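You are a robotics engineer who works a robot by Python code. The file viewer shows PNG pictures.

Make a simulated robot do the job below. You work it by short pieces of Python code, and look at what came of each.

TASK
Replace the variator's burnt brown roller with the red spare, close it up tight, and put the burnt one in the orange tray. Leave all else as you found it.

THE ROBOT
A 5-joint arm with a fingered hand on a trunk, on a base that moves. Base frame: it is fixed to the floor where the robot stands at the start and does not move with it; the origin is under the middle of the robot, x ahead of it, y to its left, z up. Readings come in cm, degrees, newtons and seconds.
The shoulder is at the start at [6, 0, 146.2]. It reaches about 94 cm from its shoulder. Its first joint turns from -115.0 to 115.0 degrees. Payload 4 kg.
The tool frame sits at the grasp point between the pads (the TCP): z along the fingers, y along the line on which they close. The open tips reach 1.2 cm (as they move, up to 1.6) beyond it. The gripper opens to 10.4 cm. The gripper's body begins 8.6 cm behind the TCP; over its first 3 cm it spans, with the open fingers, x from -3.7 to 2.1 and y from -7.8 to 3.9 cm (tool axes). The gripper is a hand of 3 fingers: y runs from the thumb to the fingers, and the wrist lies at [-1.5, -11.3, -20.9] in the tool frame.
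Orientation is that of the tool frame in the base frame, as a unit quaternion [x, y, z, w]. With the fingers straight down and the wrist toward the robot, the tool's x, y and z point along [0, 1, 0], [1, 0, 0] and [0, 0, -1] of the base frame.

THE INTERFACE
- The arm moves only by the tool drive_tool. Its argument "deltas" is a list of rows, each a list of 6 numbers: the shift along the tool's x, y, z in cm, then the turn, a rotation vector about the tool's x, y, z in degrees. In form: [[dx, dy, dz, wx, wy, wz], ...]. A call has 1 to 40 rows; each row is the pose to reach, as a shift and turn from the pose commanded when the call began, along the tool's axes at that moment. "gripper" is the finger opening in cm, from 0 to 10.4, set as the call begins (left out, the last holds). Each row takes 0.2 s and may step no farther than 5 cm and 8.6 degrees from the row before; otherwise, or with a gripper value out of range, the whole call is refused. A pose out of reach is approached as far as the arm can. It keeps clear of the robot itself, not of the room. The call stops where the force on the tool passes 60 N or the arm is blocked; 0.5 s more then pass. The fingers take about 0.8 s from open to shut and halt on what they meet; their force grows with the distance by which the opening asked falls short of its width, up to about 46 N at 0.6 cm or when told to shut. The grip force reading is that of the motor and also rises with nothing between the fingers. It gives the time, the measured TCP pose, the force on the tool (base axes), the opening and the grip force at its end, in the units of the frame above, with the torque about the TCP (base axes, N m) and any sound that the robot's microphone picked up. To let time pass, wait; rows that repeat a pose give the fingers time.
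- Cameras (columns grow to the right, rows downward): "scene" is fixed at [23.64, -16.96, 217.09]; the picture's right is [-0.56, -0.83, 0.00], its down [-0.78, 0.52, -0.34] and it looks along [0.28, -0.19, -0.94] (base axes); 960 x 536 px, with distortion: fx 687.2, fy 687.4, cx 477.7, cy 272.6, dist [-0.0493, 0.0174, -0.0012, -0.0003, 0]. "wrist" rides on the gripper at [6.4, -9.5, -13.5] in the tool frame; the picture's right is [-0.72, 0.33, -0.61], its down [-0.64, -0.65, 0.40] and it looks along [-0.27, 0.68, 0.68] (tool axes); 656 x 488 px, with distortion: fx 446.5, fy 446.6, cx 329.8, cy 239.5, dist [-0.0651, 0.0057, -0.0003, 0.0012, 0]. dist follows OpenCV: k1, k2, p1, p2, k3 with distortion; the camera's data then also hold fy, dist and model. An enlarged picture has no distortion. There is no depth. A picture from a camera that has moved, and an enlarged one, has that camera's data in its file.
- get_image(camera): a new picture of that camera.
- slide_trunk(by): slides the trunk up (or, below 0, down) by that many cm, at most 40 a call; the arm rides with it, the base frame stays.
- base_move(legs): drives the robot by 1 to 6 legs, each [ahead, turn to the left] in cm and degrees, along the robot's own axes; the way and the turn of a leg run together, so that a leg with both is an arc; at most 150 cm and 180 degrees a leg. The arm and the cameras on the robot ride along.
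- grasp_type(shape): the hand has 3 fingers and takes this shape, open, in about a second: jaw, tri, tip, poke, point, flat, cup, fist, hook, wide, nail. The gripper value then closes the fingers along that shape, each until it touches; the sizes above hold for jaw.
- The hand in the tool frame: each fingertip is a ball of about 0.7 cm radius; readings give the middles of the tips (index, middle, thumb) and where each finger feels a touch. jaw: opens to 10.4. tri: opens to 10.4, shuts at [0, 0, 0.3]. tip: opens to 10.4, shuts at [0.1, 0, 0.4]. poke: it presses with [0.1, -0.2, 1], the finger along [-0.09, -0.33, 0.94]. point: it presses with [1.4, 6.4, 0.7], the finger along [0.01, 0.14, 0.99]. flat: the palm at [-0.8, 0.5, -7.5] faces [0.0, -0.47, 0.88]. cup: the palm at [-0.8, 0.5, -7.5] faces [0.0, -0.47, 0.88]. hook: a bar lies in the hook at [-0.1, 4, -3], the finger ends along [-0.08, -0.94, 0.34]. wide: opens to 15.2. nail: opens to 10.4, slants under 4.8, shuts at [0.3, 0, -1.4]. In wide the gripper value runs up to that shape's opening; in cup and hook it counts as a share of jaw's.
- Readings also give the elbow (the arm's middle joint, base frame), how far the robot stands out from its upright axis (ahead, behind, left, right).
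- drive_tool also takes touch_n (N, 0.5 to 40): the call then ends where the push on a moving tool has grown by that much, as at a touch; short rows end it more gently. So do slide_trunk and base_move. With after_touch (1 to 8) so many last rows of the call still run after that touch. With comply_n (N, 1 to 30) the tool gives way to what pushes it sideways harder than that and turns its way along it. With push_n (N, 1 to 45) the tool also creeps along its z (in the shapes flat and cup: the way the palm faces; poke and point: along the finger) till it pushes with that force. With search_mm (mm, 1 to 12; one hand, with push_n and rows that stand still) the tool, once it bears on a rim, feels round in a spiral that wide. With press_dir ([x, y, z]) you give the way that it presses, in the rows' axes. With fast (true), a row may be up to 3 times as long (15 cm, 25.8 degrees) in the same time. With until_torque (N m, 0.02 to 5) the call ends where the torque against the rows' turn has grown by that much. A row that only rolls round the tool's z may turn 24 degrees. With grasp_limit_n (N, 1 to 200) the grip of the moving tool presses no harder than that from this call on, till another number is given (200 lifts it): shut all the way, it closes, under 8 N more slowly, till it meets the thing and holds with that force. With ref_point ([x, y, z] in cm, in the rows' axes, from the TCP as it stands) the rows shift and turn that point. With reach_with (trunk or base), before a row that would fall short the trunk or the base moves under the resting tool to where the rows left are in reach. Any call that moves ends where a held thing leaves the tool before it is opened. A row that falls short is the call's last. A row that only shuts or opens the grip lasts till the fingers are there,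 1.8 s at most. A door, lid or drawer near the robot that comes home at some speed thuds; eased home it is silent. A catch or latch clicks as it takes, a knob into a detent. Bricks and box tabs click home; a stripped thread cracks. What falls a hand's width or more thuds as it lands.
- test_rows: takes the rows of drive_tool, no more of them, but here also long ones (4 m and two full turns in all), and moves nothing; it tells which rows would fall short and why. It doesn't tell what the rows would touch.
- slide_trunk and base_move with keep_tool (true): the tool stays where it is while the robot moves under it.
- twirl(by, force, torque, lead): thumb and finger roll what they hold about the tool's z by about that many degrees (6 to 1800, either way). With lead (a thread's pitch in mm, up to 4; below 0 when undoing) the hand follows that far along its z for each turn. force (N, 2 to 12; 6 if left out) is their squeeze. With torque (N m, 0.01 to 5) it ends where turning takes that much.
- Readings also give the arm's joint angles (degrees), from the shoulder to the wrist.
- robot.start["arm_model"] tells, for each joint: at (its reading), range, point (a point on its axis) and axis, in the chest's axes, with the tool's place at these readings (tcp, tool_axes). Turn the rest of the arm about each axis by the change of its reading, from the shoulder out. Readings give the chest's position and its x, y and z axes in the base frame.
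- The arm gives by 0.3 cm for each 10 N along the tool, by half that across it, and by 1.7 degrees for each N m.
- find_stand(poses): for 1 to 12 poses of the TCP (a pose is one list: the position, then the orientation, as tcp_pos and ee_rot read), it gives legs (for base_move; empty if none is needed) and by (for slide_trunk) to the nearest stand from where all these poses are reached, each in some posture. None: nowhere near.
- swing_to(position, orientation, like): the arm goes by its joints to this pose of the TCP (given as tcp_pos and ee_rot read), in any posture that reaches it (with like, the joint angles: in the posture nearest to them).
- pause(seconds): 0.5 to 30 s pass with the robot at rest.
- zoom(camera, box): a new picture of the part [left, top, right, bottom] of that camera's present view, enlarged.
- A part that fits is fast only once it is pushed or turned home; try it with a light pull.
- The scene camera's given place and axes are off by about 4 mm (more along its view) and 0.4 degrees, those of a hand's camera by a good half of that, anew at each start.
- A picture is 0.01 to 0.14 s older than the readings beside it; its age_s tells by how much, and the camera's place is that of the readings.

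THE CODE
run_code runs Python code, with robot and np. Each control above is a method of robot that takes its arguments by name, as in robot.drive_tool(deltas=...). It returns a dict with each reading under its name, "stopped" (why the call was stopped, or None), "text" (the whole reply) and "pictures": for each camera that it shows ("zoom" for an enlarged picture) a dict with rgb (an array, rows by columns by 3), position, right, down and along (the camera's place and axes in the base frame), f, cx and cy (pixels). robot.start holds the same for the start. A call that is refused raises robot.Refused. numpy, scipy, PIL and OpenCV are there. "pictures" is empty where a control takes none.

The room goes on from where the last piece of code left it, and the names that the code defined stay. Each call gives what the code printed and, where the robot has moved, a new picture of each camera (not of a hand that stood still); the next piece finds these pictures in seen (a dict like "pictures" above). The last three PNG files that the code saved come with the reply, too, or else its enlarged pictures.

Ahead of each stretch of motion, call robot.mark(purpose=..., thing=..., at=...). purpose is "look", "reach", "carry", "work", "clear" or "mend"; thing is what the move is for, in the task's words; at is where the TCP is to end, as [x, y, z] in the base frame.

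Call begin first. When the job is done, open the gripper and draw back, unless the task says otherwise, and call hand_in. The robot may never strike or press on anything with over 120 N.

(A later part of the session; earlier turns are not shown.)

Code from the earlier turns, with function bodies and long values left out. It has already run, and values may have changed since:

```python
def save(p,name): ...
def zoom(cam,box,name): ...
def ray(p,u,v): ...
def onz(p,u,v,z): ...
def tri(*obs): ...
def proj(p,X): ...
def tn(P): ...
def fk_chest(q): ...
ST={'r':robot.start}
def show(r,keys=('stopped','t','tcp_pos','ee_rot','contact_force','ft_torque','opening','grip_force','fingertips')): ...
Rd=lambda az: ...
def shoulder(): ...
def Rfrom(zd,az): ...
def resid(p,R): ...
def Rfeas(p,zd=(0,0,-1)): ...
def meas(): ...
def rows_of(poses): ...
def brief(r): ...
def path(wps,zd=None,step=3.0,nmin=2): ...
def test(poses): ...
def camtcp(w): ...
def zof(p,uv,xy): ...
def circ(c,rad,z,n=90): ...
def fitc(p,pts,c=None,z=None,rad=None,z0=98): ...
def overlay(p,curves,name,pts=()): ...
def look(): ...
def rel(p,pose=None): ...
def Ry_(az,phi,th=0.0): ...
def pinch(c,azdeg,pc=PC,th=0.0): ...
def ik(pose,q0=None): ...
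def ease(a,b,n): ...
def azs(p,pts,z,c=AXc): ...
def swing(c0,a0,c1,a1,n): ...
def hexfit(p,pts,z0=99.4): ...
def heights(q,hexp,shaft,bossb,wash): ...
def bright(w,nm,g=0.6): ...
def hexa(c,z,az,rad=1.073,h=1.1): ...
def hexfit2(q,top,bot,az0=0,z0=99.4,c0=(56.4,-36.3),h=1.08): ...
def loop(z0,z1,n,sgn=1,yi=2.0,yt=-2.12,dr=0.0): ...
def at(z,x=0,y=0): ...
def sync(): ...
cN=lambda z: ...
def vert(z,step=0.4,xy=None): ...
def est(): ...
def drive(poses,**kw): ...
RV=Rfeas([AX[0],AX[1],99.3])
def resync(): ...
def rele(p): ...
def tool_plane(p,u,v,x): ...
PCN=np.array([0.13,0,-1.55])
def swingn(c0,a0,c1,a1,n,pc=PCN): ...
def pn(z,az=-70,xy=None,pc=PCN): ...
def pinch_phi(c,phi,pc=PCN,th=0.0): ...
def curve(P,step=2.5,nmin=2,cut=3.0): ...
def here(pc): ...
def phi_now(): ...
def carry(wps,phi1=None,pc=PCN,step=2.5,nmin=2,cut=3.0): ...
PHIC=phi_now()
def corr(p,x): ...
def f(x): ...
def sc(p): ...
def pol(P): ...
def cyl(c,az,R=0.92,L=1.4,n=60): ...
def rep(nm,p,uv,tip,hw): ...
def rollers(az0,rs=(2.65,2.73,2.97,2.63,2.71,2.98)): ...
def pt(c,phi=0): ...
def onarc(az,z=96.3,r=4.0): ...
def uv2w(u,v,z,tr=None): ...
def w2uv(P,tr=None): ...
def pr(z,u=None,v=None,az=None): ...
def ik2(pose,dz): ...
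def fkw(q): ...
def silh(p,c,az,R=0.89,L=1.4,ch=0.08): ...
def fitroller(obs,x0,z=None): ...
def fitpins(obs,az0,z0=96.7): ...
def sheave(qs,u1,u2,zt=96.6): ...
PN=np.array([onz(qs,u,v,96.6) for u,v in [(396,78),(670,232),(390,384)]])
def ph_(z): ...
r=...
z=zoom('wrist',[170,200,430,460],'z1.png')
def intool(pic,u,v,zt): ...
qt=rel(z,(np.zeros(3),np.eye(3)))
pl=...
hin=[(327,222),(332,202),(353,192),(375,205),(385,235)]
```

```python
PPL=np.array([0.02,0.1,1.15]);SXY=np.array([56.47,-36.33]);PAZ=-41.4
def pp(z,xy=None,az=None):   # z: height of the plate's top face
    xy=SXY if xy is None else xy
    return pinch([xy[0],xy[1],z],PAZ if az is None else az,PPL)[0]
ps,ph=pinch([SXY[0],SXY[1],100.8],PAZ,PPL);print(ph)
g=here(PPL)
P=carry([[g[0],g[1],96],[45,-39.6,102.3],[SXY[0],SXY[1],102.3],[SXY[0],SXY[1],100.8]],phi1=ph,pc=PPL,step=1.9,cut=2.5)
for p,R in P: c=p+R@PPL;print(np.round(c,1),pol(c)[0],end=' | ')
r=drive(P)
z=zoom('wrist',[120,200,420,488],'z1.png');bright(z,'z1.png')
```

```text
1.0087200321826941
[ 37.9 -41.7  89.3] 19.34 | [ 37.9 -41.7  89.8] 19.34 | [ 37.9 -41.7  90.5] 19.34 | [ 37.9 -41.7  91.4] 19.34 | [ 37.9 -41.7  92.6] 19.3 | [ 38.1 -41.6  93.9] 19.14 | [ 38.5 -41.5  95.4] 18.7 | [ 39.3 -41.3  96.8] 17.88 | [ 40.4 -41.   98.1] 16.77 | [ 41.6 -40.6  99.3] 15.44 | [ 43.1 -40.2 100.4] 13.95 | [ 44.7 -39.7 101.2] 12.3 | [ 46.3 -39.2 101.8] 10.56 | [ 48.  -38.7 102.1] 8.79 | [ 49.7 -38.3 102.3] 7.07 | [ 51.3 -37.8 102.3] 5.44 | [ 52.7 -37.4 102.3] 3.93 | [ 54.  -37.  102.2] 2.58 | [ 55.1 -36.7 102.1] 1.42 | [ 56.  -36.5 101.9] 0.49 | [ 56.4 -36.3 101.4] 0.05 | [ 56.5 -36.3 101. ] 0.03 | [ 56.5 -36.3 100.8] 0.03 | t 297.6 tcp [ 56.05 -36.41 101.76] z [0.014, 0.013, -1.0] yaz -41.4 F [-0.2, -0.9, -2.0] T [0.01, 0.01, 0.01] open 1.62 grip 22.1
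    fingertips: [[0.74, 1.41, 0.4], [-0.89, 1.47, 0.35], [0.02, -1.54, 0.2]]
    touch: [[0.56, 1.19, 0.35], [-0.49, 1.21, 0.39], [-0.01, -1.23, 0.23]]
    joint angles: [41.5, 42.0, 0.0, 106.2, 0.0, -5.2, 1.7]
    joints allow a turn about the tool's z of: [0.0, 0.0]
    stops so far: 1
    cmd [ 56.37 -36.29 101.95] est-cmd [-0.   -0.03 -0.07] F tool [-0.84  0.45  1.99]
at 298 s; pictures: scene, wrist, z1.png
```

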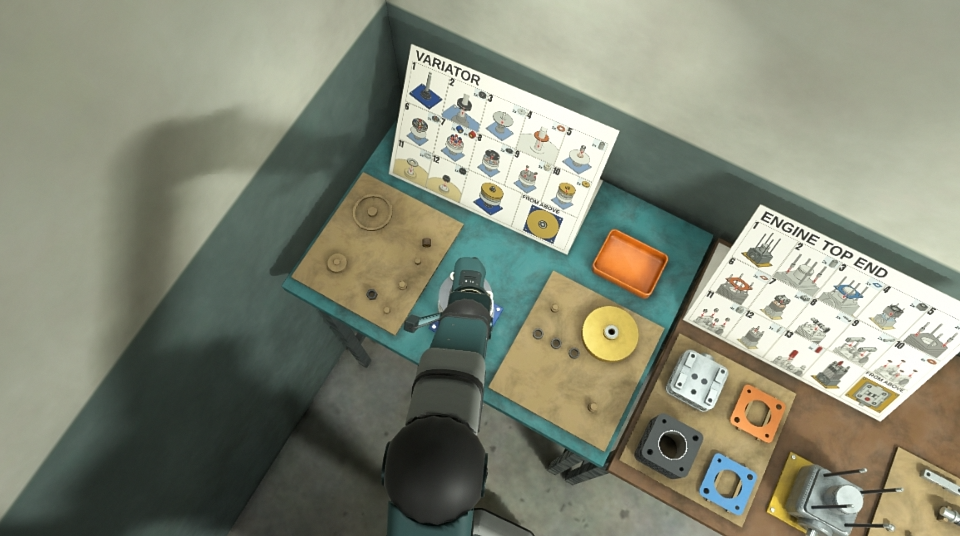

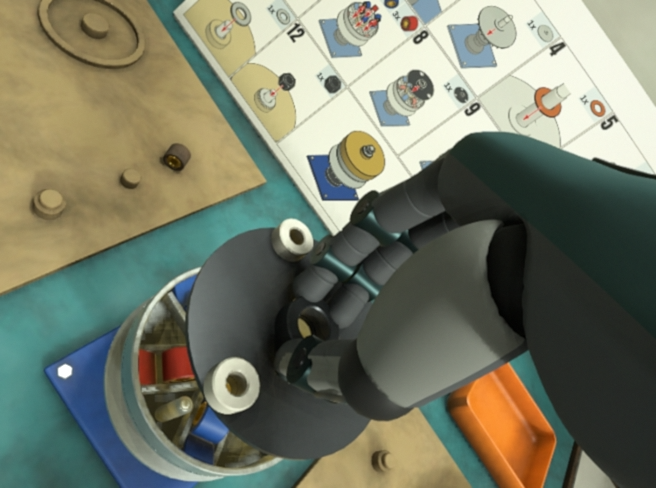

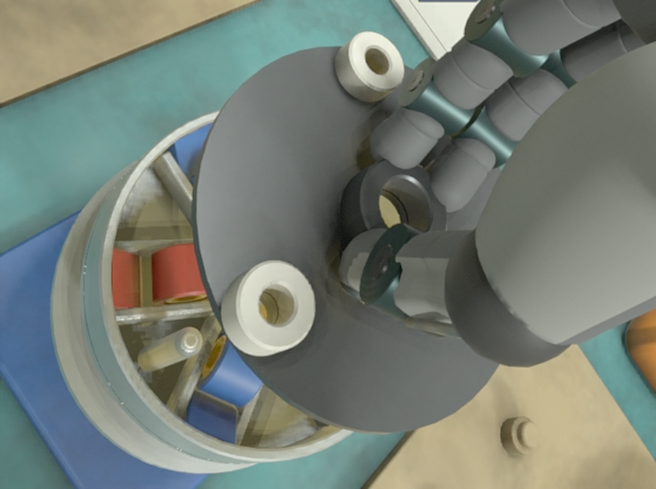

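```python
z=zoom('wrist',[170,200,430,460],'z1.png');q=rele(z);bright(z,'z1.png')
z2=zoom('wrist',[160,350,270,440],'z2.png');qq=rele(z2);bright(z2,'z2.png')
p,R=est();print(p)
```

```text
[ 56.37 -36.33 101.87]
at 298 s; pictures: z1.png, z2.png
```

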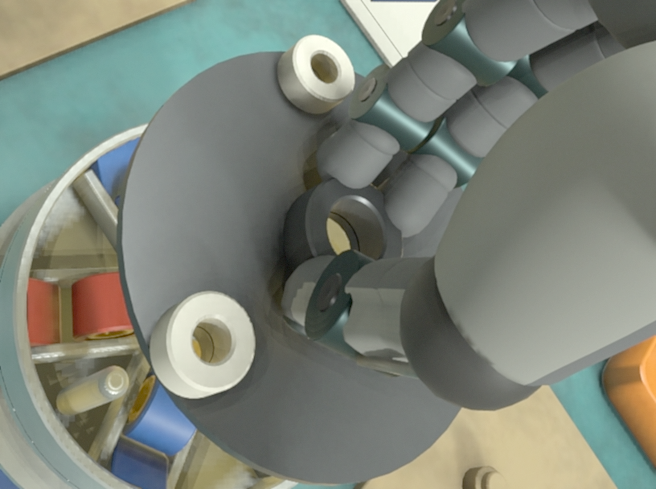

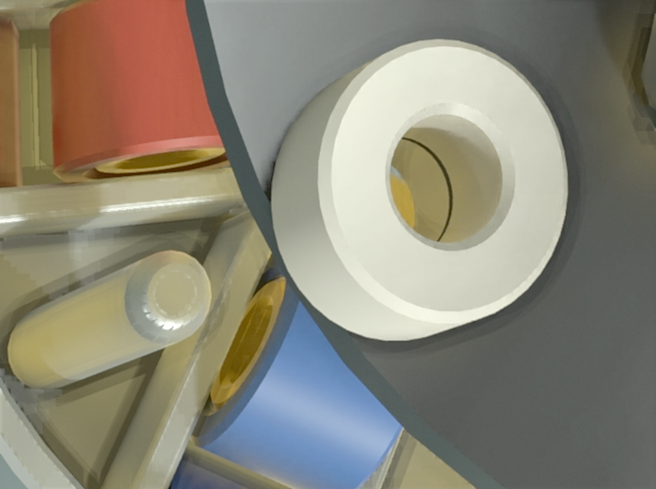

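```python
print('pins by scene',PN)
for zt in (96.55,96.65): print('pin',onz(qq,175,292,zt))
for dz in (0.3,0.4,0.5):
    zt=p[2]-dz
    print(dz,'near bush',onz(qq,451,176,zt+0.03),'far bush',onz(q,325,67,zt+0.04))
fl=[(332,170),(360,88),(440,40),(520,72),(567,180),(540,272),(455,314),(375,280)]
print([fitc(qq,fl,z=zz) for zz in (101.4,101.6)])
```

```text
pins by scene [[ 60.44 -36.66  96.6 ]
 [ 54.2  -39.65  96.6 ]
 [ 54.72 -32.76  96.6 ]]
pin [ 54.74 -32.9   96.55]
pin [ 54.74 -32.86  96.65]
0.3 near bush [ 54.72 -32.75 101.6 ] far bush [ 60.31 -36.67 101.61]
0.4 near bush [ 54.73 -32.8  101.5 ] far bush [ 60.36 -36.75 101.51]
0.5 near bush [ 54.74 -32.85 101.4 ] far bush [ 60.41 -36.83 101.41]
[(array([ 54.75, -32.88]), 101.4, 0.842, 0.021), (array([ 54.73, -32.77]), 101.6, 0.831, 0.021)]
at 298 s; pictures: none, as the robot has not moved
```

```python
SXY=np.array([56.49,-36.32])
r=drive([pp(zz) for zz in (100.4,100.05,99.75,99.4,98.9,98.4,97.9,97.5,97.2,97.0,96.8)],touch_n=3.5)
z=zoom('wrist',[170,200,430,460],'z1.png');q=rele(z);bright(z,'z1.png');print(here(PPL))
```

```text
t 299.8 tcp [ 56.07 -36.37  99.05] z [0.014, 0.013, -1.0] yaz -41.4 F [0.9, 0.3, -1.4] T [0.02, -0.03, 0.01] open 1.55 grip 22.1
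    fingertips: [[0.74, 1.41, 0.4], [-0.92, 1.45, 0.26], [0.0, -1.7, 0.35]]
    touch: [[0.49, 1.09, 0.44], [-0.5, 1.2, 0.49], [0.06, -1.25, 0.26]]
    joint angles: [41.5, 45.5, 0.0, 105.4, 0.0, -7.9, 1.7]
    joints allow a turn about the tool's z of: [0.0, 0.0]
    stops so far: 1
    stopped in row 8: the force on the tool changed by as much as was asked; the commanded pose now lies on the row's line, as far along as the tool got
    cmd [ 56.39 -36.28  99.28] est-cmd [-0.03 -0.03  0.  ] F tool [0.8  0.48 1.41]
[ 56.49 -36.32  98.13]
at 300 s; pictures: scene, wrist, z1.png
```

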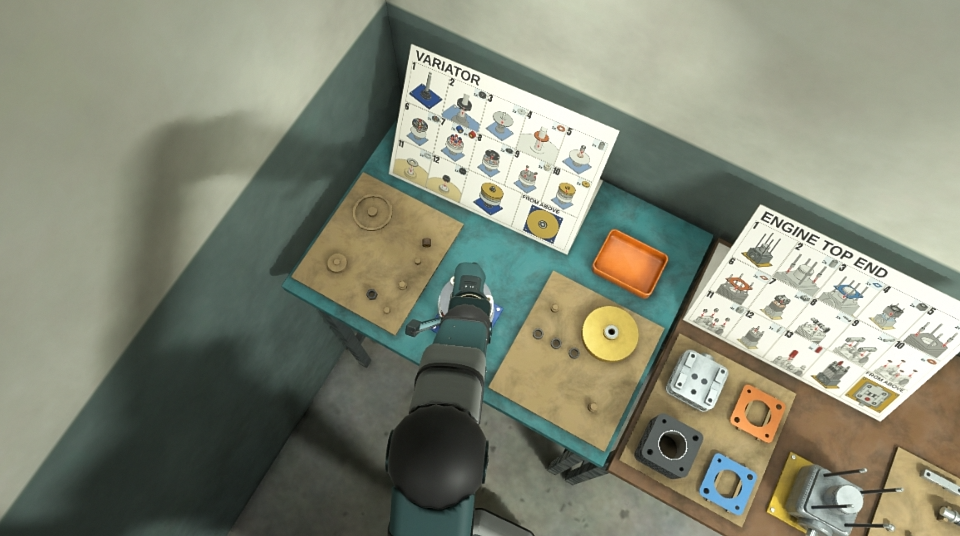

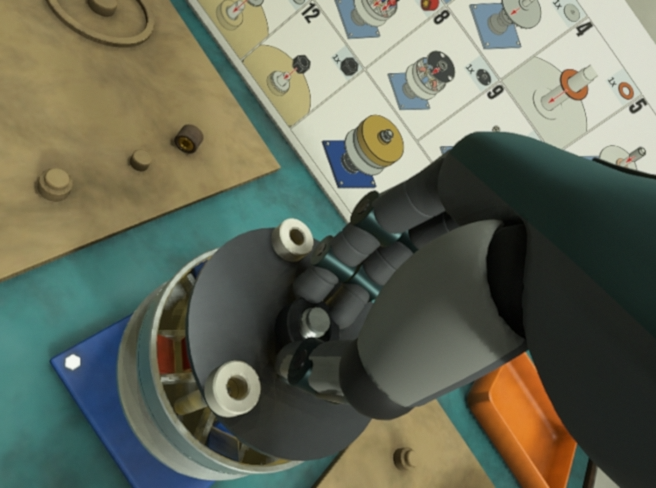

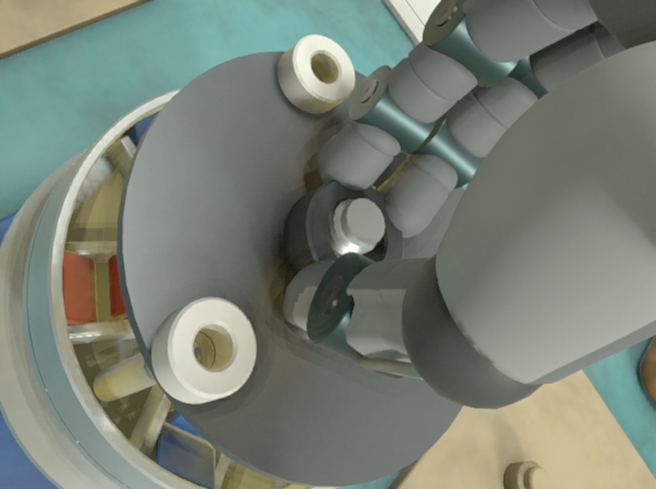

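```python
z2=zoom('wrist',[270,280,360,360],'z2.png');qq=rele(z2);bright(z2,'z2.png',0.45)
r=robot.pause(seconds=0.5) if False else None
```

```text
at 300 s; pictures: z2.png
```

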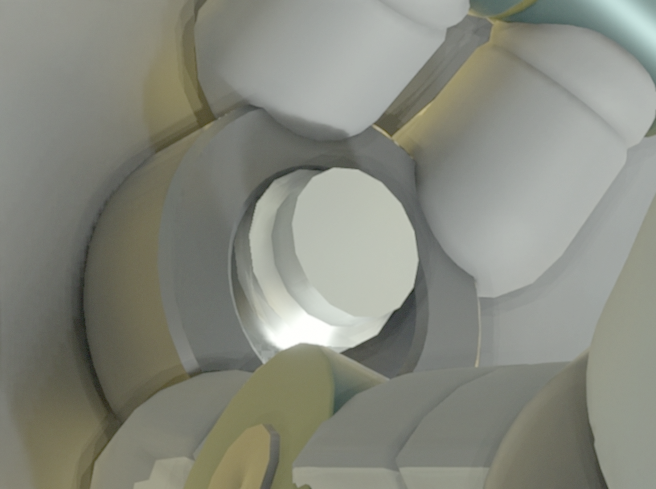

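```python
top=[(293,235),(305,185),(345,167),(390,190),(417,250),(405,298),(368,318),(320,296)]
bore=[(229,265),(236,215),(262,181),(300,167),(427,295),(420,345),(240,322),(262,360)]
outer=[(160,250),(170,185),(205,135),(478,300),(479,350),(170,325),(190,372)]
for zz in (99.5,99.6,99.7): print('shaft top',fitc(qq,top,z=zz))
for zz in (99.1,99.2,99.3): print('bore',fitc(qq,bore,z=zz),fitc(qq,outer,z=zz))
print(est()[0])
```

```text
shaft top (array([ 56.48, -36.41]), 99.5, 0.496, 0.005)
shaft top (array([ 56.46, -36.32]), 99.6, 0.492, 0.005)
shaft top (array([ 56.43, -36.24]), 99.7, 0.488, 0.005)
bore (array([ 56.32, -36.44]), 99.1, 0.791, 0.01) (array([ 56.3, -36.4]), 99.1, 1.269, 0.011)
bore (array([ 56.3 , -36.36]), 99.2, 0.786, 0.01) (array([ 56.28, -36.32]), 99.2, 1.26, 0.011)
bore (array([ 56.27, -36.28]), 99.3, 0.78, 0.01) (array([ 56.26, -36.24]), 99.3, 1.251, 0.011)
[ 56.36 -36.32  99.28]
at 300 s; pictures: none, as the robot has not moved
```

```python
qt=rel(z2,(np.zeros(3),np.eye(3)))
for zt in (0.0,0.1,0.2): print('bore tool',fitc(qt,bore,z=zt))
qt=rel(z,(np.zeros(3),np.eye(3)))
pl=[(123,215),(131,165),(154,115),(192,74),(237,54),(270,51),(127,280),(143,335),(240,457),(300,481),(348,486),(402,471),(443,435)]
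for zt in (1.05,1.15,1.25): print('plate',zt,fitc(qt,pl,z=zt))
p,R=est()
for dz in (0.3,0.4): print('bush',onz(q,215,347,p[2]-dz),onz(q,325,67,p[2]-dz))
```

```text
bore tool (array([-0.04, -0.08]), 0.0, 0.787, 0.011)
bore tool (array([-0.09, -0.01]), 0.1, 0.793, 0.012)
bore tool (array([-0.13,  0.06]), 0.2, 0.799, 0.012)
plate 1.05 (array([-0.07,  0.01]), 1.05, 4.783, 0.069)
plate 1.15 (array([-0.12,  0.07]), 1.15, 4.816, 0.069)
plate 1.25 (array([-0.16,  0.14]), 1.25, 4.849, 0.07)
bush [ 54.58 -32.76  98.98] [ 60.32 -36.7   98.98]
bush [ 54.59 -32.81  98.88] [ 60.37 -36.78  98.88]
at 300 s; pictures: none, as the robot has not moved
```

```python
PPL=np.array([-0.10,0.04,1.15]);print(here(PPL))
SXY=np.array([56.49,-36.32])
r=drive([pp(zz) for zz in (98.18,98.0,97.75,97.5,97.25,97.0,96.8)],touch_n=3.5)
z=zoom('wrist',[170,200,430,460],'z1.png');q=rele(z);bright(z,'z1.png');print(here(PPL))
```

```text
[ 56.37 -36.37  98.13]
t 301.5 tcp [ 56.08 -36.4   97.91] z [0.013, 0.015, -1.0] yaz -41.3 F [-0.1, 0.3, -2.5] T [0.01, -0.03, 0.0] open 1.56 grip 22.5
    fingertips: [[0.93, 1.31, 0.46], [-0.92, 1.45, 0.26], [-0.05, -1.7, 0.35]]
    touch: [[0.58, 1.06, 0.41], [-0.55, 1.2, 0.49], [-0.06, -1.24, 0.3]]
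    joint angles: [41.4, 47.4, 0.0, 104.6, 0.0, -9.0, 1.8]
    joints allow a turn about the tool's z of: [0.0, 0.0]
    stops so far: 1
    cmd [ 56.51 -36.24  97.95] est-cmd [ 0.01 -0.08  0.04] F tool [ 0.11 -0.27  2.5 ]
[ 56.49 -36.32  96.8 ]
at 302 s; pictures: scene, wrist, z1.png
```

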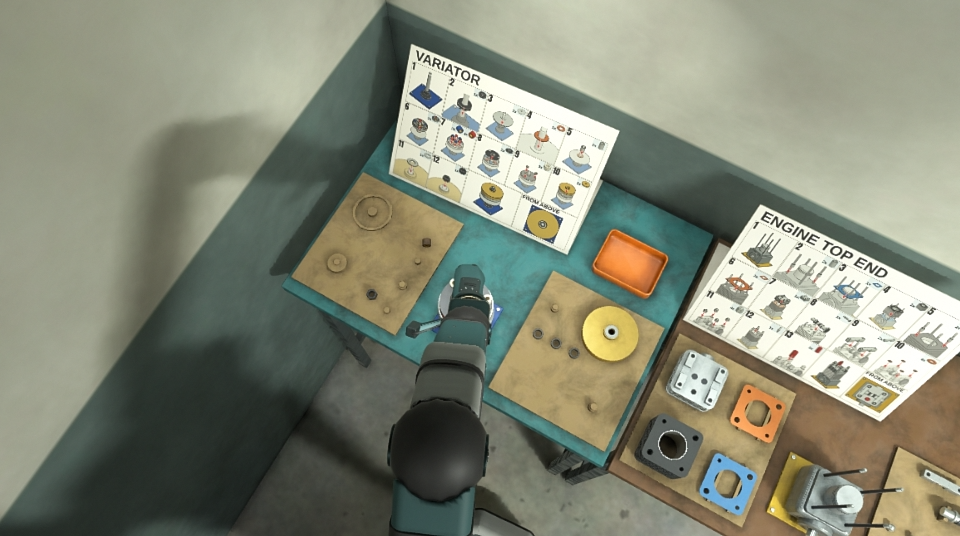

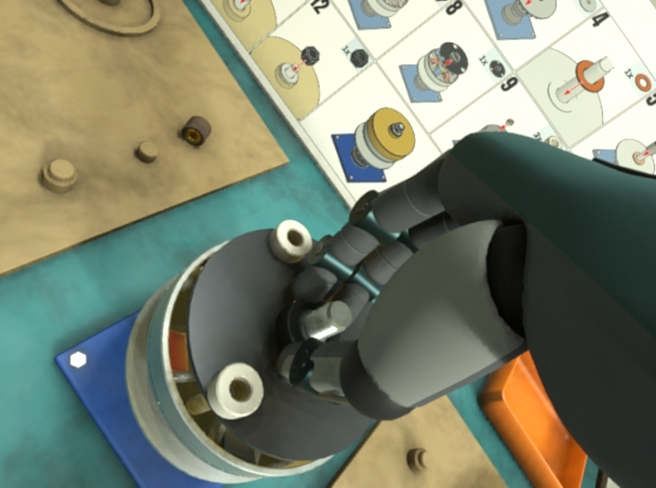

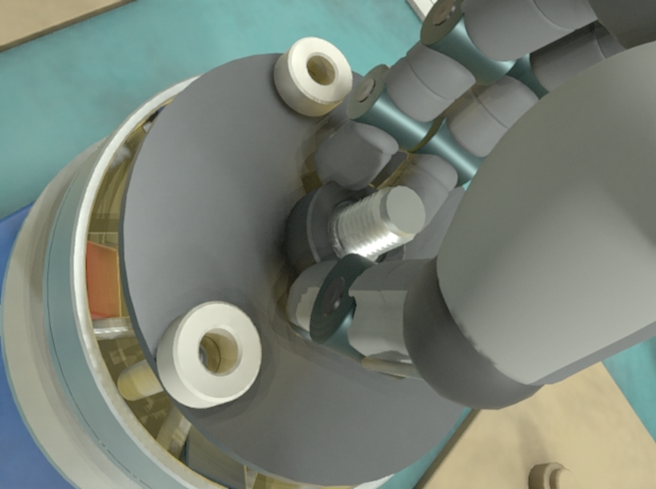

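```python
p,R=est()
for dz in (0.35,): print('bush',onz(q,220,351,p[2]-dz),onz(q,321,69,p[2]-dz))
z2=zoom('wrist',[180,345,280,435],'z2.png');bright(z2,'z2.png',0.7)
zs=zoom('scene',[432,275,502,338],'z3.png')
```

```text
bush [ 54.66 -32.87  97.64] [ 60.45 -36.6   97.64]
at 302 s; pictures: z2.png, z3.png
```

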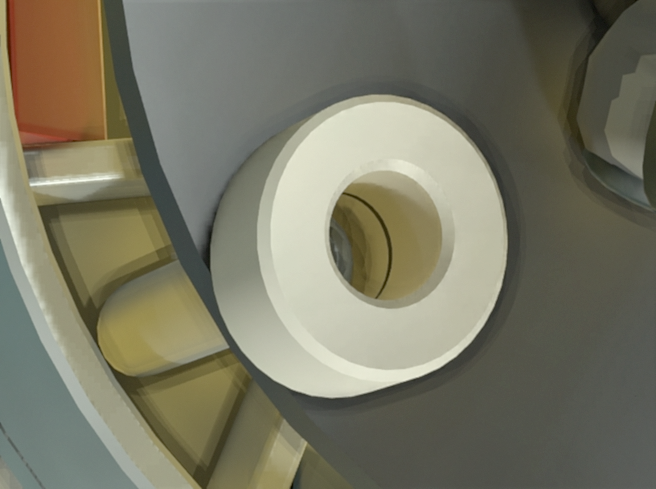

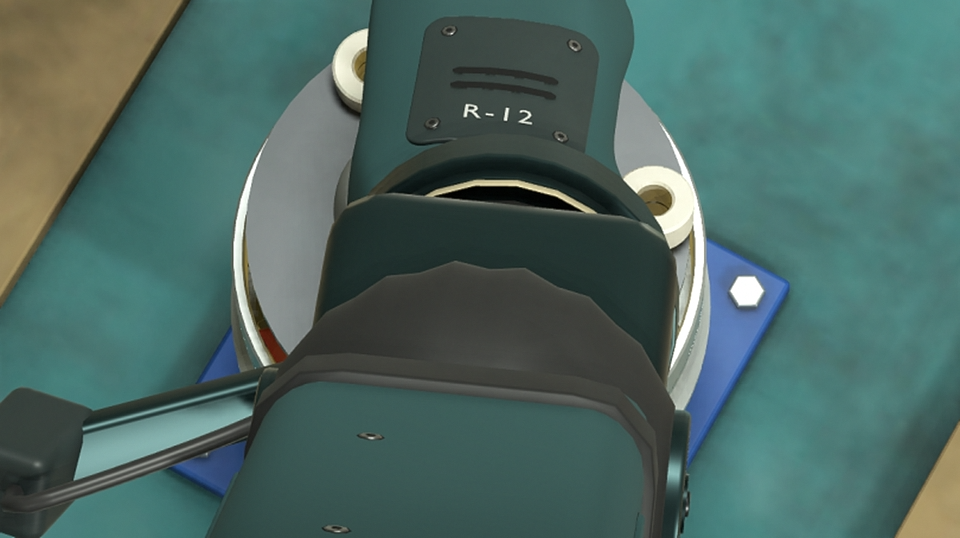

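```python
qs=sc(zs);print('third',onz(qs,655,200,97.6),'pin',PN[1])
r=drive([pp(zz) for zz in (96.6,96.4,96.2,96.0,95.85,95.7,95.6)],touch_n=4.5)
z=zoom('wrist',[170,200,430,460],'z1.png');q=rele(z);bright(z,'z1.png');print(here(PPL))
zs=zoom('scene',[432,275,502,338],'z3.png')
```

```text
third [ 54.52 -39.9   97.6 ] pin [ 54.2  -39.65  96.6 ]
t 303.9 tcp [ 56.15 -36.54  96.92] z [0.012, 0.012, -1.0] yaz -41.4 F [0.2, 0.6, -1.5] T [0.0, 0.03, 0.01] open 1.55 grip 22.2
    fingertips: [[0.93, 1.31, 0.46], [-0.92, 1.45, 0.26], [-0.01, -1.72, 0.31]]
    touch: [[0.59, 0.99, 0.4], [-0.52, 1.15, 0.51], [-0.05, -1.22, 0.3]]
    joint angles: [41.4, 48.7, 0.0, 104.2, 0.0, -9.9, 1.7]
    joints allow a turn about the tool's z of: [0.0, 0.0]
    stops so far: 1
    stopped in row 7: the force on the tool changed by as much as was asked; the commanded pose now lies on the row's line, as far along as the tool got
    cmd [ 56.51 -36.24  97.05] est-cmd [-0.01 -0.07  0.  ] F tool [ 0.55 -0.25  1.51]
[ 56.49 -36.32  95.9 ]
at 304 s; pictures: scene, wrist, z1.png, z3.png
```

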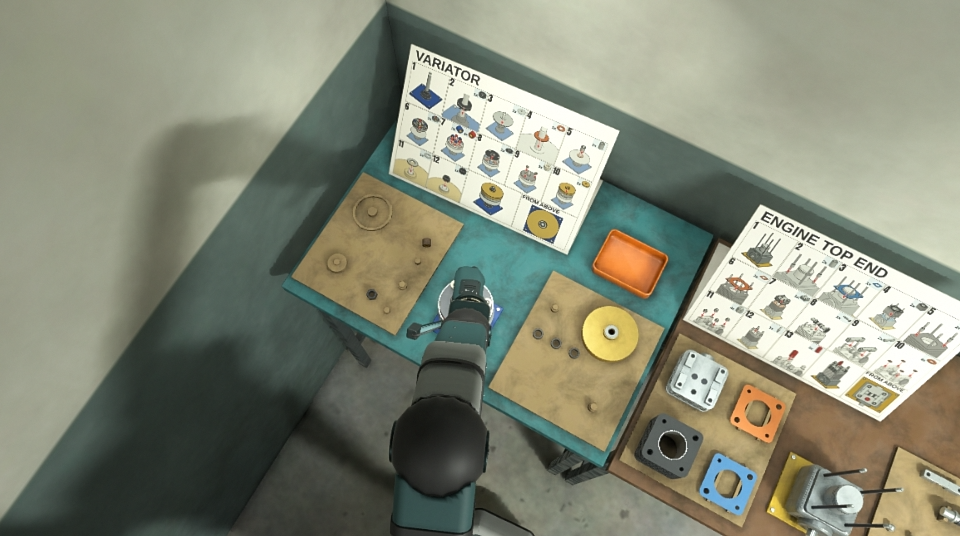

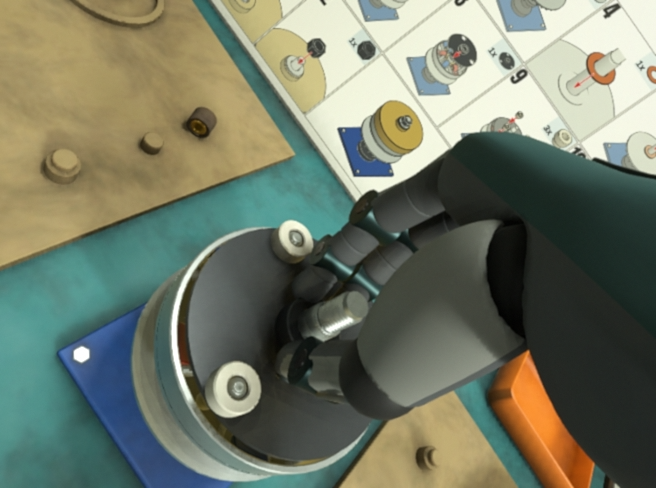

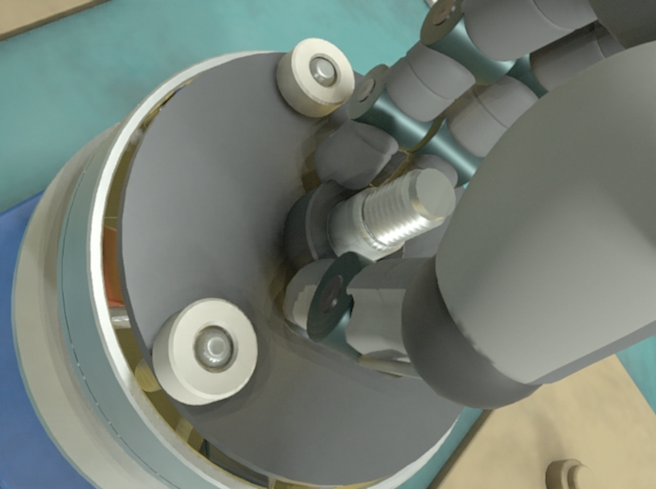

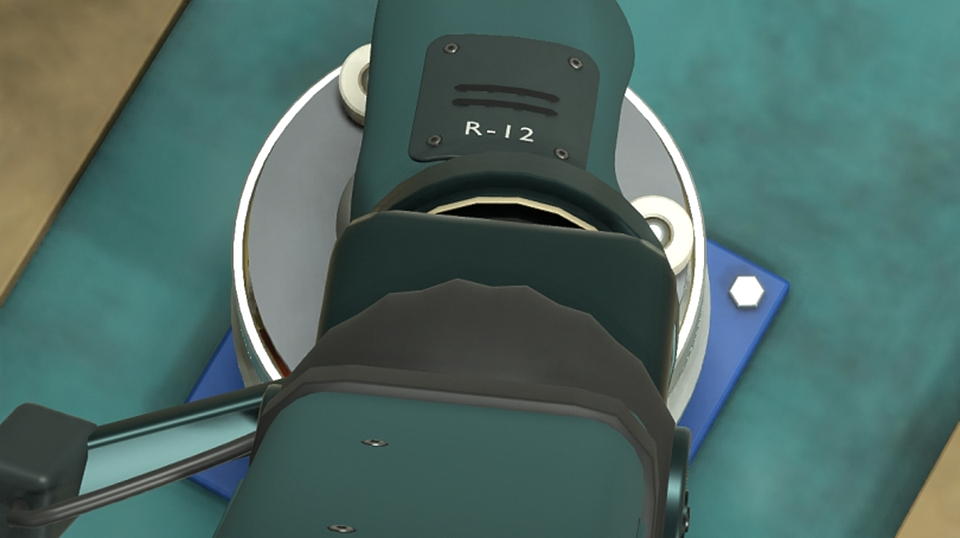

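```python
r=drive([pp(95.82),pp(95.82),pp(95.82),pp(95.84)],gripper=3.0)
robot.mark(purpose='clear',thing='ramp plate',at=pp(101.0)[0].tolist())
P=[pp(zz) for zz in (96.1,96.7,97.6,98.8,100.0)]
save_cmd=ST['cmd'];ST['cmd']=P[-1]
CB=np.array([37.7,-57.8])
g=here(PCN)
P2=carry([[g[0],g[1],105.5],[46,-48,104],[CB[0],CB[1],99],[CB[0],CB[1],95.0]],phi1=PHIC,pc=PCN,step=2.6,cut=2.0)
ST['cmd']=save_cmd
for p,R in P+P2: c=p+R@np.array([0,0,1.2]);print(np.round(c,1),pol(c)[0],end=' | ')
print(robot.test_rows(deltas=rows_of(P+P2))['text'])
```

```text
t 305.9 tcp [ 56.14 -36.36  96.81] z [0.012, 0.012, -1.0] yaz -41.4 F [-1.5, 1.1, 0.5] T [0.01, 0.0, -0.04] open 2.45 grip 4.6
    fingertips: [[0.86, 1.75, 0.24], [-0.85, 1.83, 0.26], [0.04, -1.56, 0.23]]
    touch: [[0.57, 1.51, 0.64], [-0.46, 1.41, 0.35], [0.03, -0.93, 0.21]]
    joint angles: [41.4, 48.8, 0.0, 104.3, 0.0, -10.1, 1.7]
    joints allow a turn about the tool's z of: [0.0, 0.0]
    stops so far: 1
    cmd [ 56.51 -36.24  96.99] est-cmd [-0.06 -0.03 -0.06] F tool [-0.16 -1.85 -0.5 ]
[ 56.5 -36.2  96.1] 0.09 | [ 56.5 -36.2  96.7] 0.09 | [ 56.5 -36.2  97.6] 0.09 | [ 56.5 -36.2  98.8] 0.09 | [ 56.5 -36.2 100. ] 0.09 | [ 56.5 -36.2 100.2] 0.1 | [ 56.5 -36.2 100.8] 0.12 | [ 56.4 -36.3 101.8] 0.09 | [ 55.6 -37.2 102.4] 1.26 | [ 54.6 -38.4 102.4] 2.88 | [ 53.3 -39.8 102.3] 4.74 | [ 52.  -41.4 102.1] 6.8 | [ 50.5 -43.1 101.9] 9.01 | [ 49.  -44.8 101.6] 11.33 | [ 47.5 -46.7 101.3] 13.71 | [ 46.  -48.5 100.8] 16.09 | [ 44.5 -50.3 100. ] 18.39 | [ 43.2 -52.   99.2] 20.61 | [ 41.9 -53.7  98.4] 22.71 | [ 40.7 -55.2  97.6] 24.66 | [ 39.6 -56.6  96.8] 26.37 | [ 38.9 -57.5  95.6] 27.57 | [ 38.7 -57.9  94.3] 27.96 | [ 38.7 -57.9  93.3] 27.98 | [ 38.7 -57.9  92.7] 27.98 | [ 38.7 -57.9  92.4] 27.98 | every row is in reach
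fingertips at the last pose, as now bent (base frame): [[38.6, -59.8, 93.5], [37.0, -59.7, 92.7], [38.2, -56.5, 93.2]]
at 306 s; pictures: scene, wrist
```

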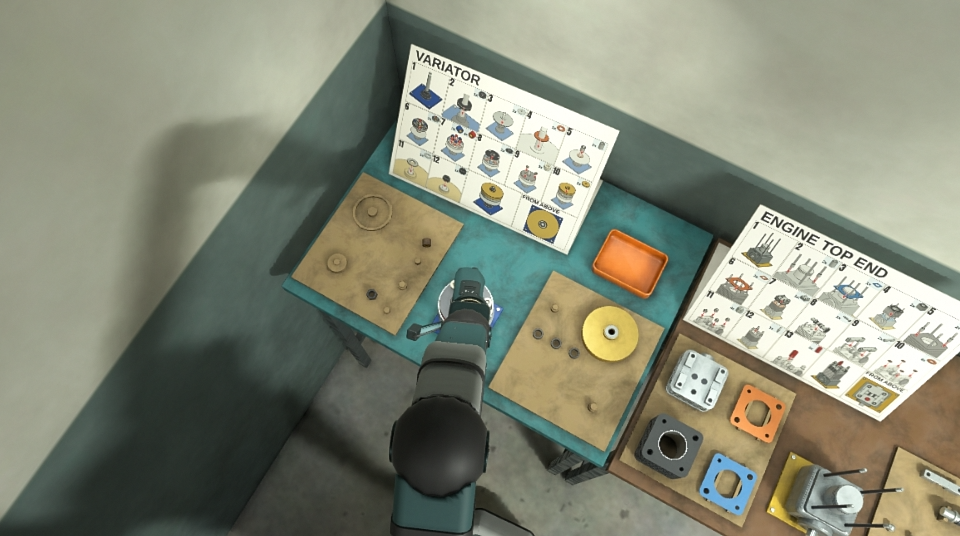

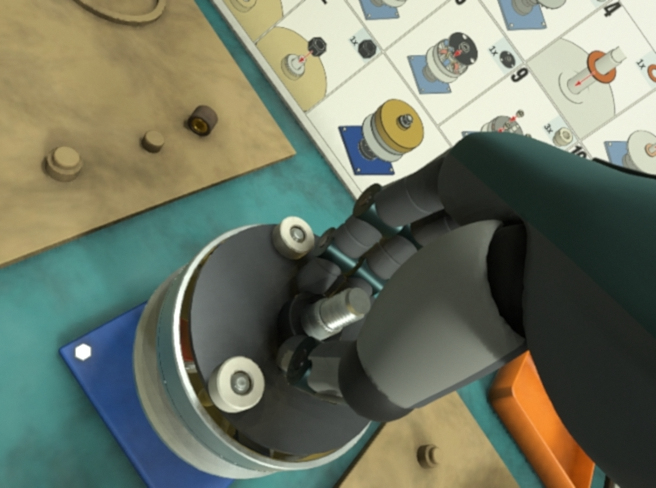

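```python
r=drive([ST['cmd']],gripper=3.1)
if r['opening']>2.9 and r['grip_force']<1.5:
    r=drive(P)
    robot.mark(purpose='reach',thing='variator cover',at=pinch_phi([CB[0],CB[1],88.6],PHIC)[0].tolist())
    r=drive(P2)
    r=robot.grasp_type(shape='nail');ST['r']=r;brief(r)
    zs=zoom('scene',[432,275,498,338],'z3.png')
    z=zoom('wrist',[130,200,450,488],'z1.png')
```

```text
t 306.9 tcp [ 56.19 -36.34  96.84] z [0.012, 0.017, -1.0] yaz -41.3 F [0.0, -1.1, 0.5] T [0.0, 0.0, -0.02] open 3.01 grip 0.0
    mean force: [-0.37, -0.01, 0.41]
    fingertips: [[0.91, 2.12, 0.36], [-0.97, 2.03, 0.32], [-0.03, -1.86, 0.19]]
    joint angles: [41.4, 48.8, 0.0, 104.3, 0.0, -10.1, 1.8]
    joints allow a turn about the tool's z of: [0.0, 0.0]
    stops so far: 1
    cmd [ 56.51 -36.24  96.99] est-cmd [-0.06 -0.02 -0.06] F tool [-0.24 -0.27 -0.41]
t 308.4 tcp [ 56.28 -36.28 100.97] z [0.012, 0.017, -1.0] yaz -41.3 F [0.2, 0.0, 0.4] T [0.02, -0.02, -0.03] open 3.0 grip 0.1
    fingertips: [[0.92, 2.31, 0.34], [-0.89, 2.28, 0.24], [0.02, -2.32, 0.37]]
    joint angles: [41.3, 43.2, 0.0, 105.9, 0.0, -6.1, 1.8]
    joints allow a turn about the tool's z of: [0.0, 0.0]
    stops so far: 1
    cmd [ 56.51 -36.24 101.15] est-cmd [ 0.01  0.06 -0.15] F tool [ 0.14  0.15 -0.4 ]
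t 312.8 tcp [ 37.82 -57.9   93.34] z [0.407, -0.041, -0.912] yaz -96.1 F [0.6, -0.8, 0.0] T [-0.01, 0.02, -0.01] open 3.0 grip 0.0
    fingertips: [[0.92, 2.31, 0.34], [-0.89, 2.28, 0.24], [0.02, -2.32, 0.37]]
    joint angles: [68.8, 59.1, 0.0, 95.4, 0.0, -17.6, 36.8]
    joints allow a turn about the tool's z of: [0.0, 0.0]
    stops so far: 1
    cmd [ 38.22 -57.85  93.53] est-cmd [-0.01 -0.02  0.01] F tool [0.62 0.73 0.28]
t 313.7 tcp [ 37.81 -57.89  93.35] z [0.407, -0.041, -0.912] yaz -96.1 F [0.1, 0.3, 0.3] T [-0.02, 0.02, -0.04] open 10.36 grip 0.0
    fingertips: [[0.08, 5.81, 0.25], [-1.0, -0.23, -4.53], [0.01, -5.84, 0.12]]
    joint angles: [68.8, 59.1, 0.0, 95.4, 0.0, -17.6, 36.8]
    stops so far: 1
at 314 s; pictures: scene, wrist, z3.png, z1.png
```

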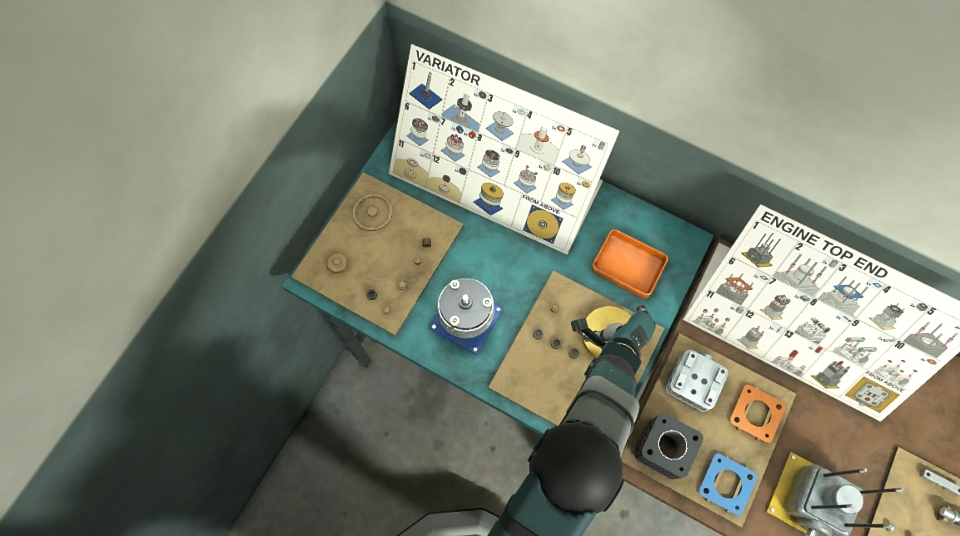

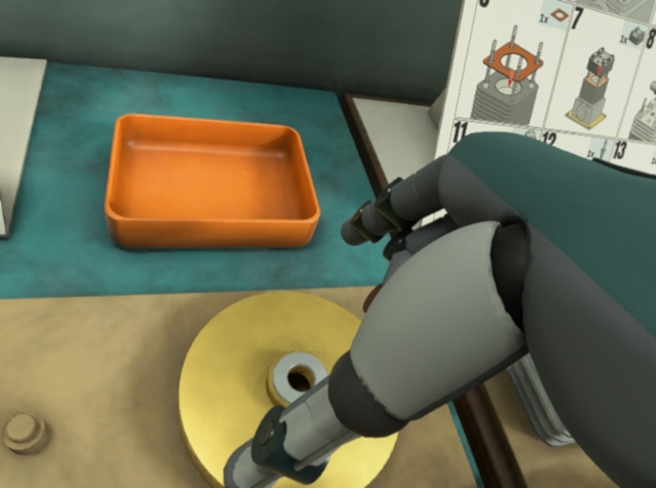

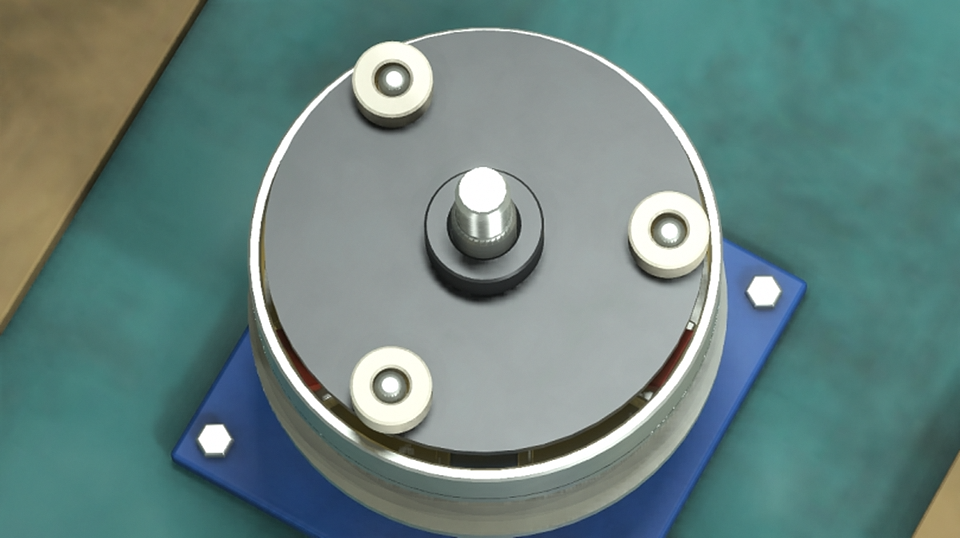

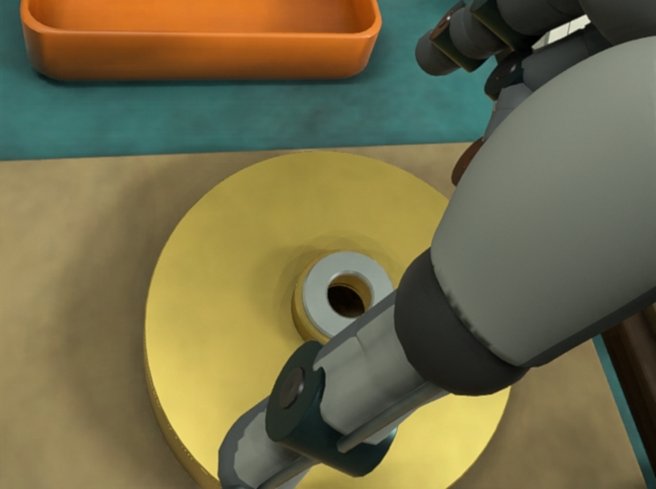

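```python
q0=rele(z)
wi=[(328,292),(335,277),(350,272),(366,279),(373,296),(335,310),(350,316)]
for zz in (89.0,89.2): print(fitc(q0,wi,z=zz))
CP=np.array([37.6,-57.9])
def cp(z,xy=None): xy=CP if xy is None else xy;return pinch_phi([xy[0],xy[1],z],PHIC)
g=here(PCN)
P=[pinch_phi(g+(np.r_[CP,90.6]-g)*u,PHIC) for u in ease(0,1,7)]
r=drive(P,gripper=4.1)
z=zoom('wrist',[220,240,400,420],'z1.png');q1=rele(z)
```

```text
(array([ 37.68, -57.77]), 89.0, 0.649, 0.014)
(array([ 37.7 , -57.67]), 89.2, 0.642, 0.014)
t 315.5 tcp [ 37.88 -57.99  89.03] z [0.405, -0.041, -0.913] yaz -96.0 F [0.5, 0.4, -0.7] T [0.0, 0.01, -0.04] open 4.2 grip 0.0
    fingertips: [[0.11, 2.78, -1.42], [-0.93, -0.38, -4.67], [0.05, -2.89, -1.57]]
    joint angles: [68.9, 65.6, 0.0, 91.5, 0.0, -20.2, 36.7]
    joints allow a turn about the tool's z of: [0.0, 0.0]
    stops so far: 1
    cmd [ 38.12 -57.96  89.13] est-cmd [-0.01  0.03 -0.02] F tool [ 0.13 -0.45  0.83]
at 316 s; pictures: scene, wrist, z1.png
```

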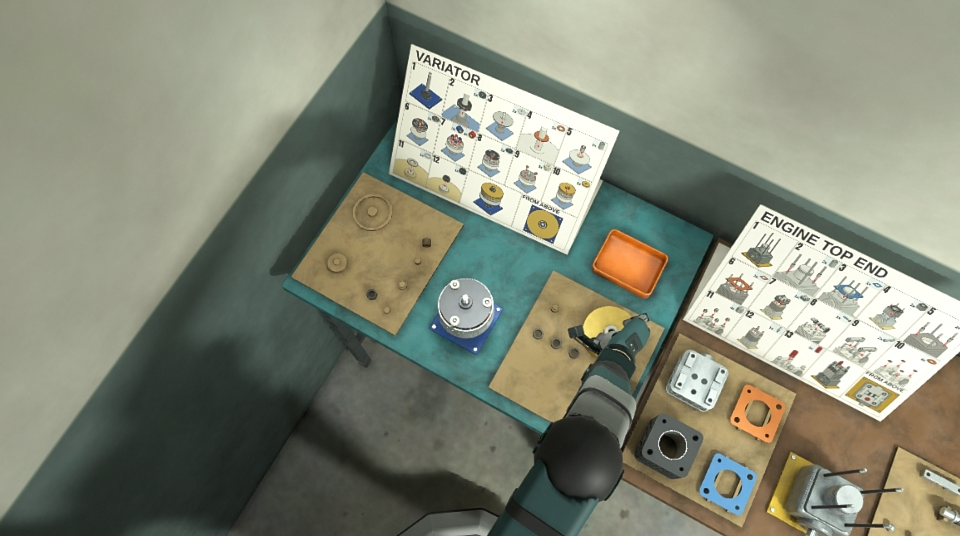

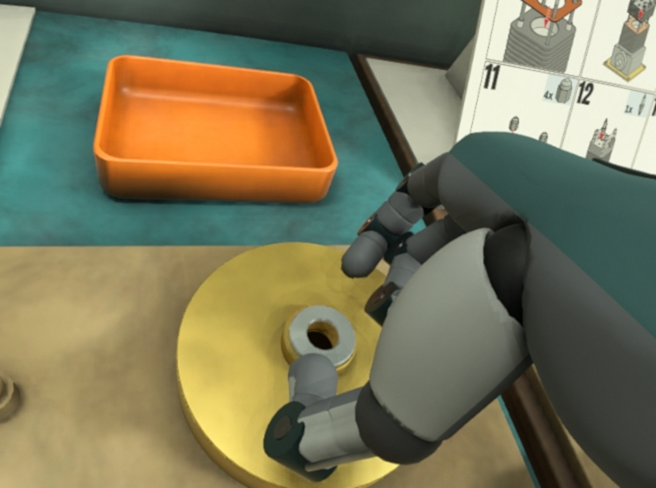

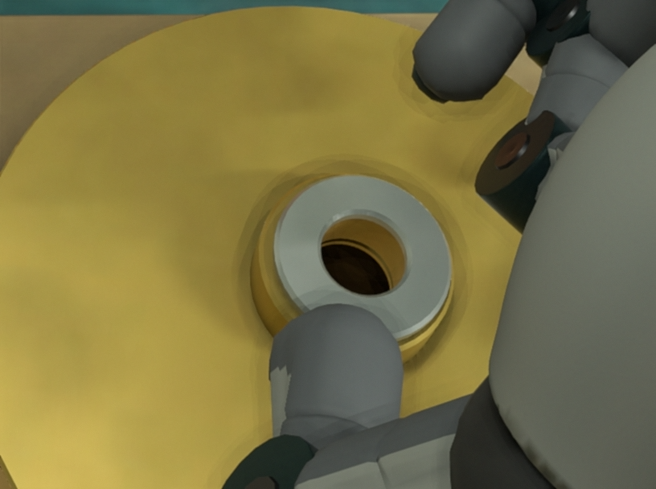

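```python
wi1=[(321,248),(330,224),(357,214),(390,226),(408,258),(400,284),(372,295),(337,281)]
for zz in (89.0,89.1,89.2,89.3): print(zz,fitc(q0,wi,z=zz)[0],fitc(q1,wi1,z=zz))
co=[(0,178),(45,110),(120,50),(200,17),(290,6),(370,15),(520,85)]
for zz in (87.8,88.0): print(fitc(q1,co,z=zz))
print('plate check',fitc(sc(zs),[(265,240),(290,150),(350,78),(480,30),(600,62),(680,150),(690,320),(600,420),(485,452),(330,390),(280,320)],c=(56.45,-36.35)))
```

```text
89.0 [ 37.68 -57.77] (array([ 37.67, -57.7 ]), 89.0, 0.652, 0.017)
89.1 [ 37.69 -57.72] (array([ 37.68, -57.64]), 89.1, 0.647, 0.017)
89.2 [ 37.7  -57.67] (array([ 37.69, -57.58]), 89.2, 0.643, 0.017)
89.3 [ 37.71 -57.63] (array([ 37.71, -57.52]), 89.3, 0.639, 0.017)
(array([ 37.69, -57.82]), 87.8, 5.443, 0.008)
(array([ 37.71, -57.7 ]), 88.0, 5.376, 0.008)
plate check (array([ 56.45, -36.35]), 95.98, 4.767, 0.072)
at 316 s; pictures: none, as the robot has not moved
```

```python
CP=np.array([37.59,-57.87])
r=drive([cp(zz) for zz in (90.1,89.6,89.2,88.95,88.75,88.6,88.45,88.3)],touch_n=4)
print(here(PCN))
z=zoom('wrist',[220,240,400,420],'z1.png');q1=rele(z)
```

```text
t 317.5 tcp [ 37.79 -57.9   87.09] z [0.405, -0.041, -0.913] yaz -96.0 F [-0.1, -0.7, 2.0] T [-0.01, 0.04, 0.02] open 4.12 grip 0.1
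    fingertips: [[0.09, 2.68, -1.45], [-0.93, -0.38, -4.67], [0.27, -2.76, -1.44]]
    touch: [[-0.28, 2.37, -0.71], -, -]
    joint angles: [68.9, 68.4, 0.0, 89.7, 0.0, -21.2, 36.7]
    joints allow a turn about the tool's z of: [0.0, 0.0]
    stops so far: 1
    stopped in row 8: the force on the tool changed by as much as was asked; the commanded pose now lies on the row's line, as far along as the tool got
    cmd [ 38.11 -57.93  87.22] est-cmd [-0.03  0.06  0.  ] F tool [ 0.8   0.71 -1.83]
[ 37.59 -57.87  88.69]
at 318 s; pictures: scene, wrist, z1.png
```

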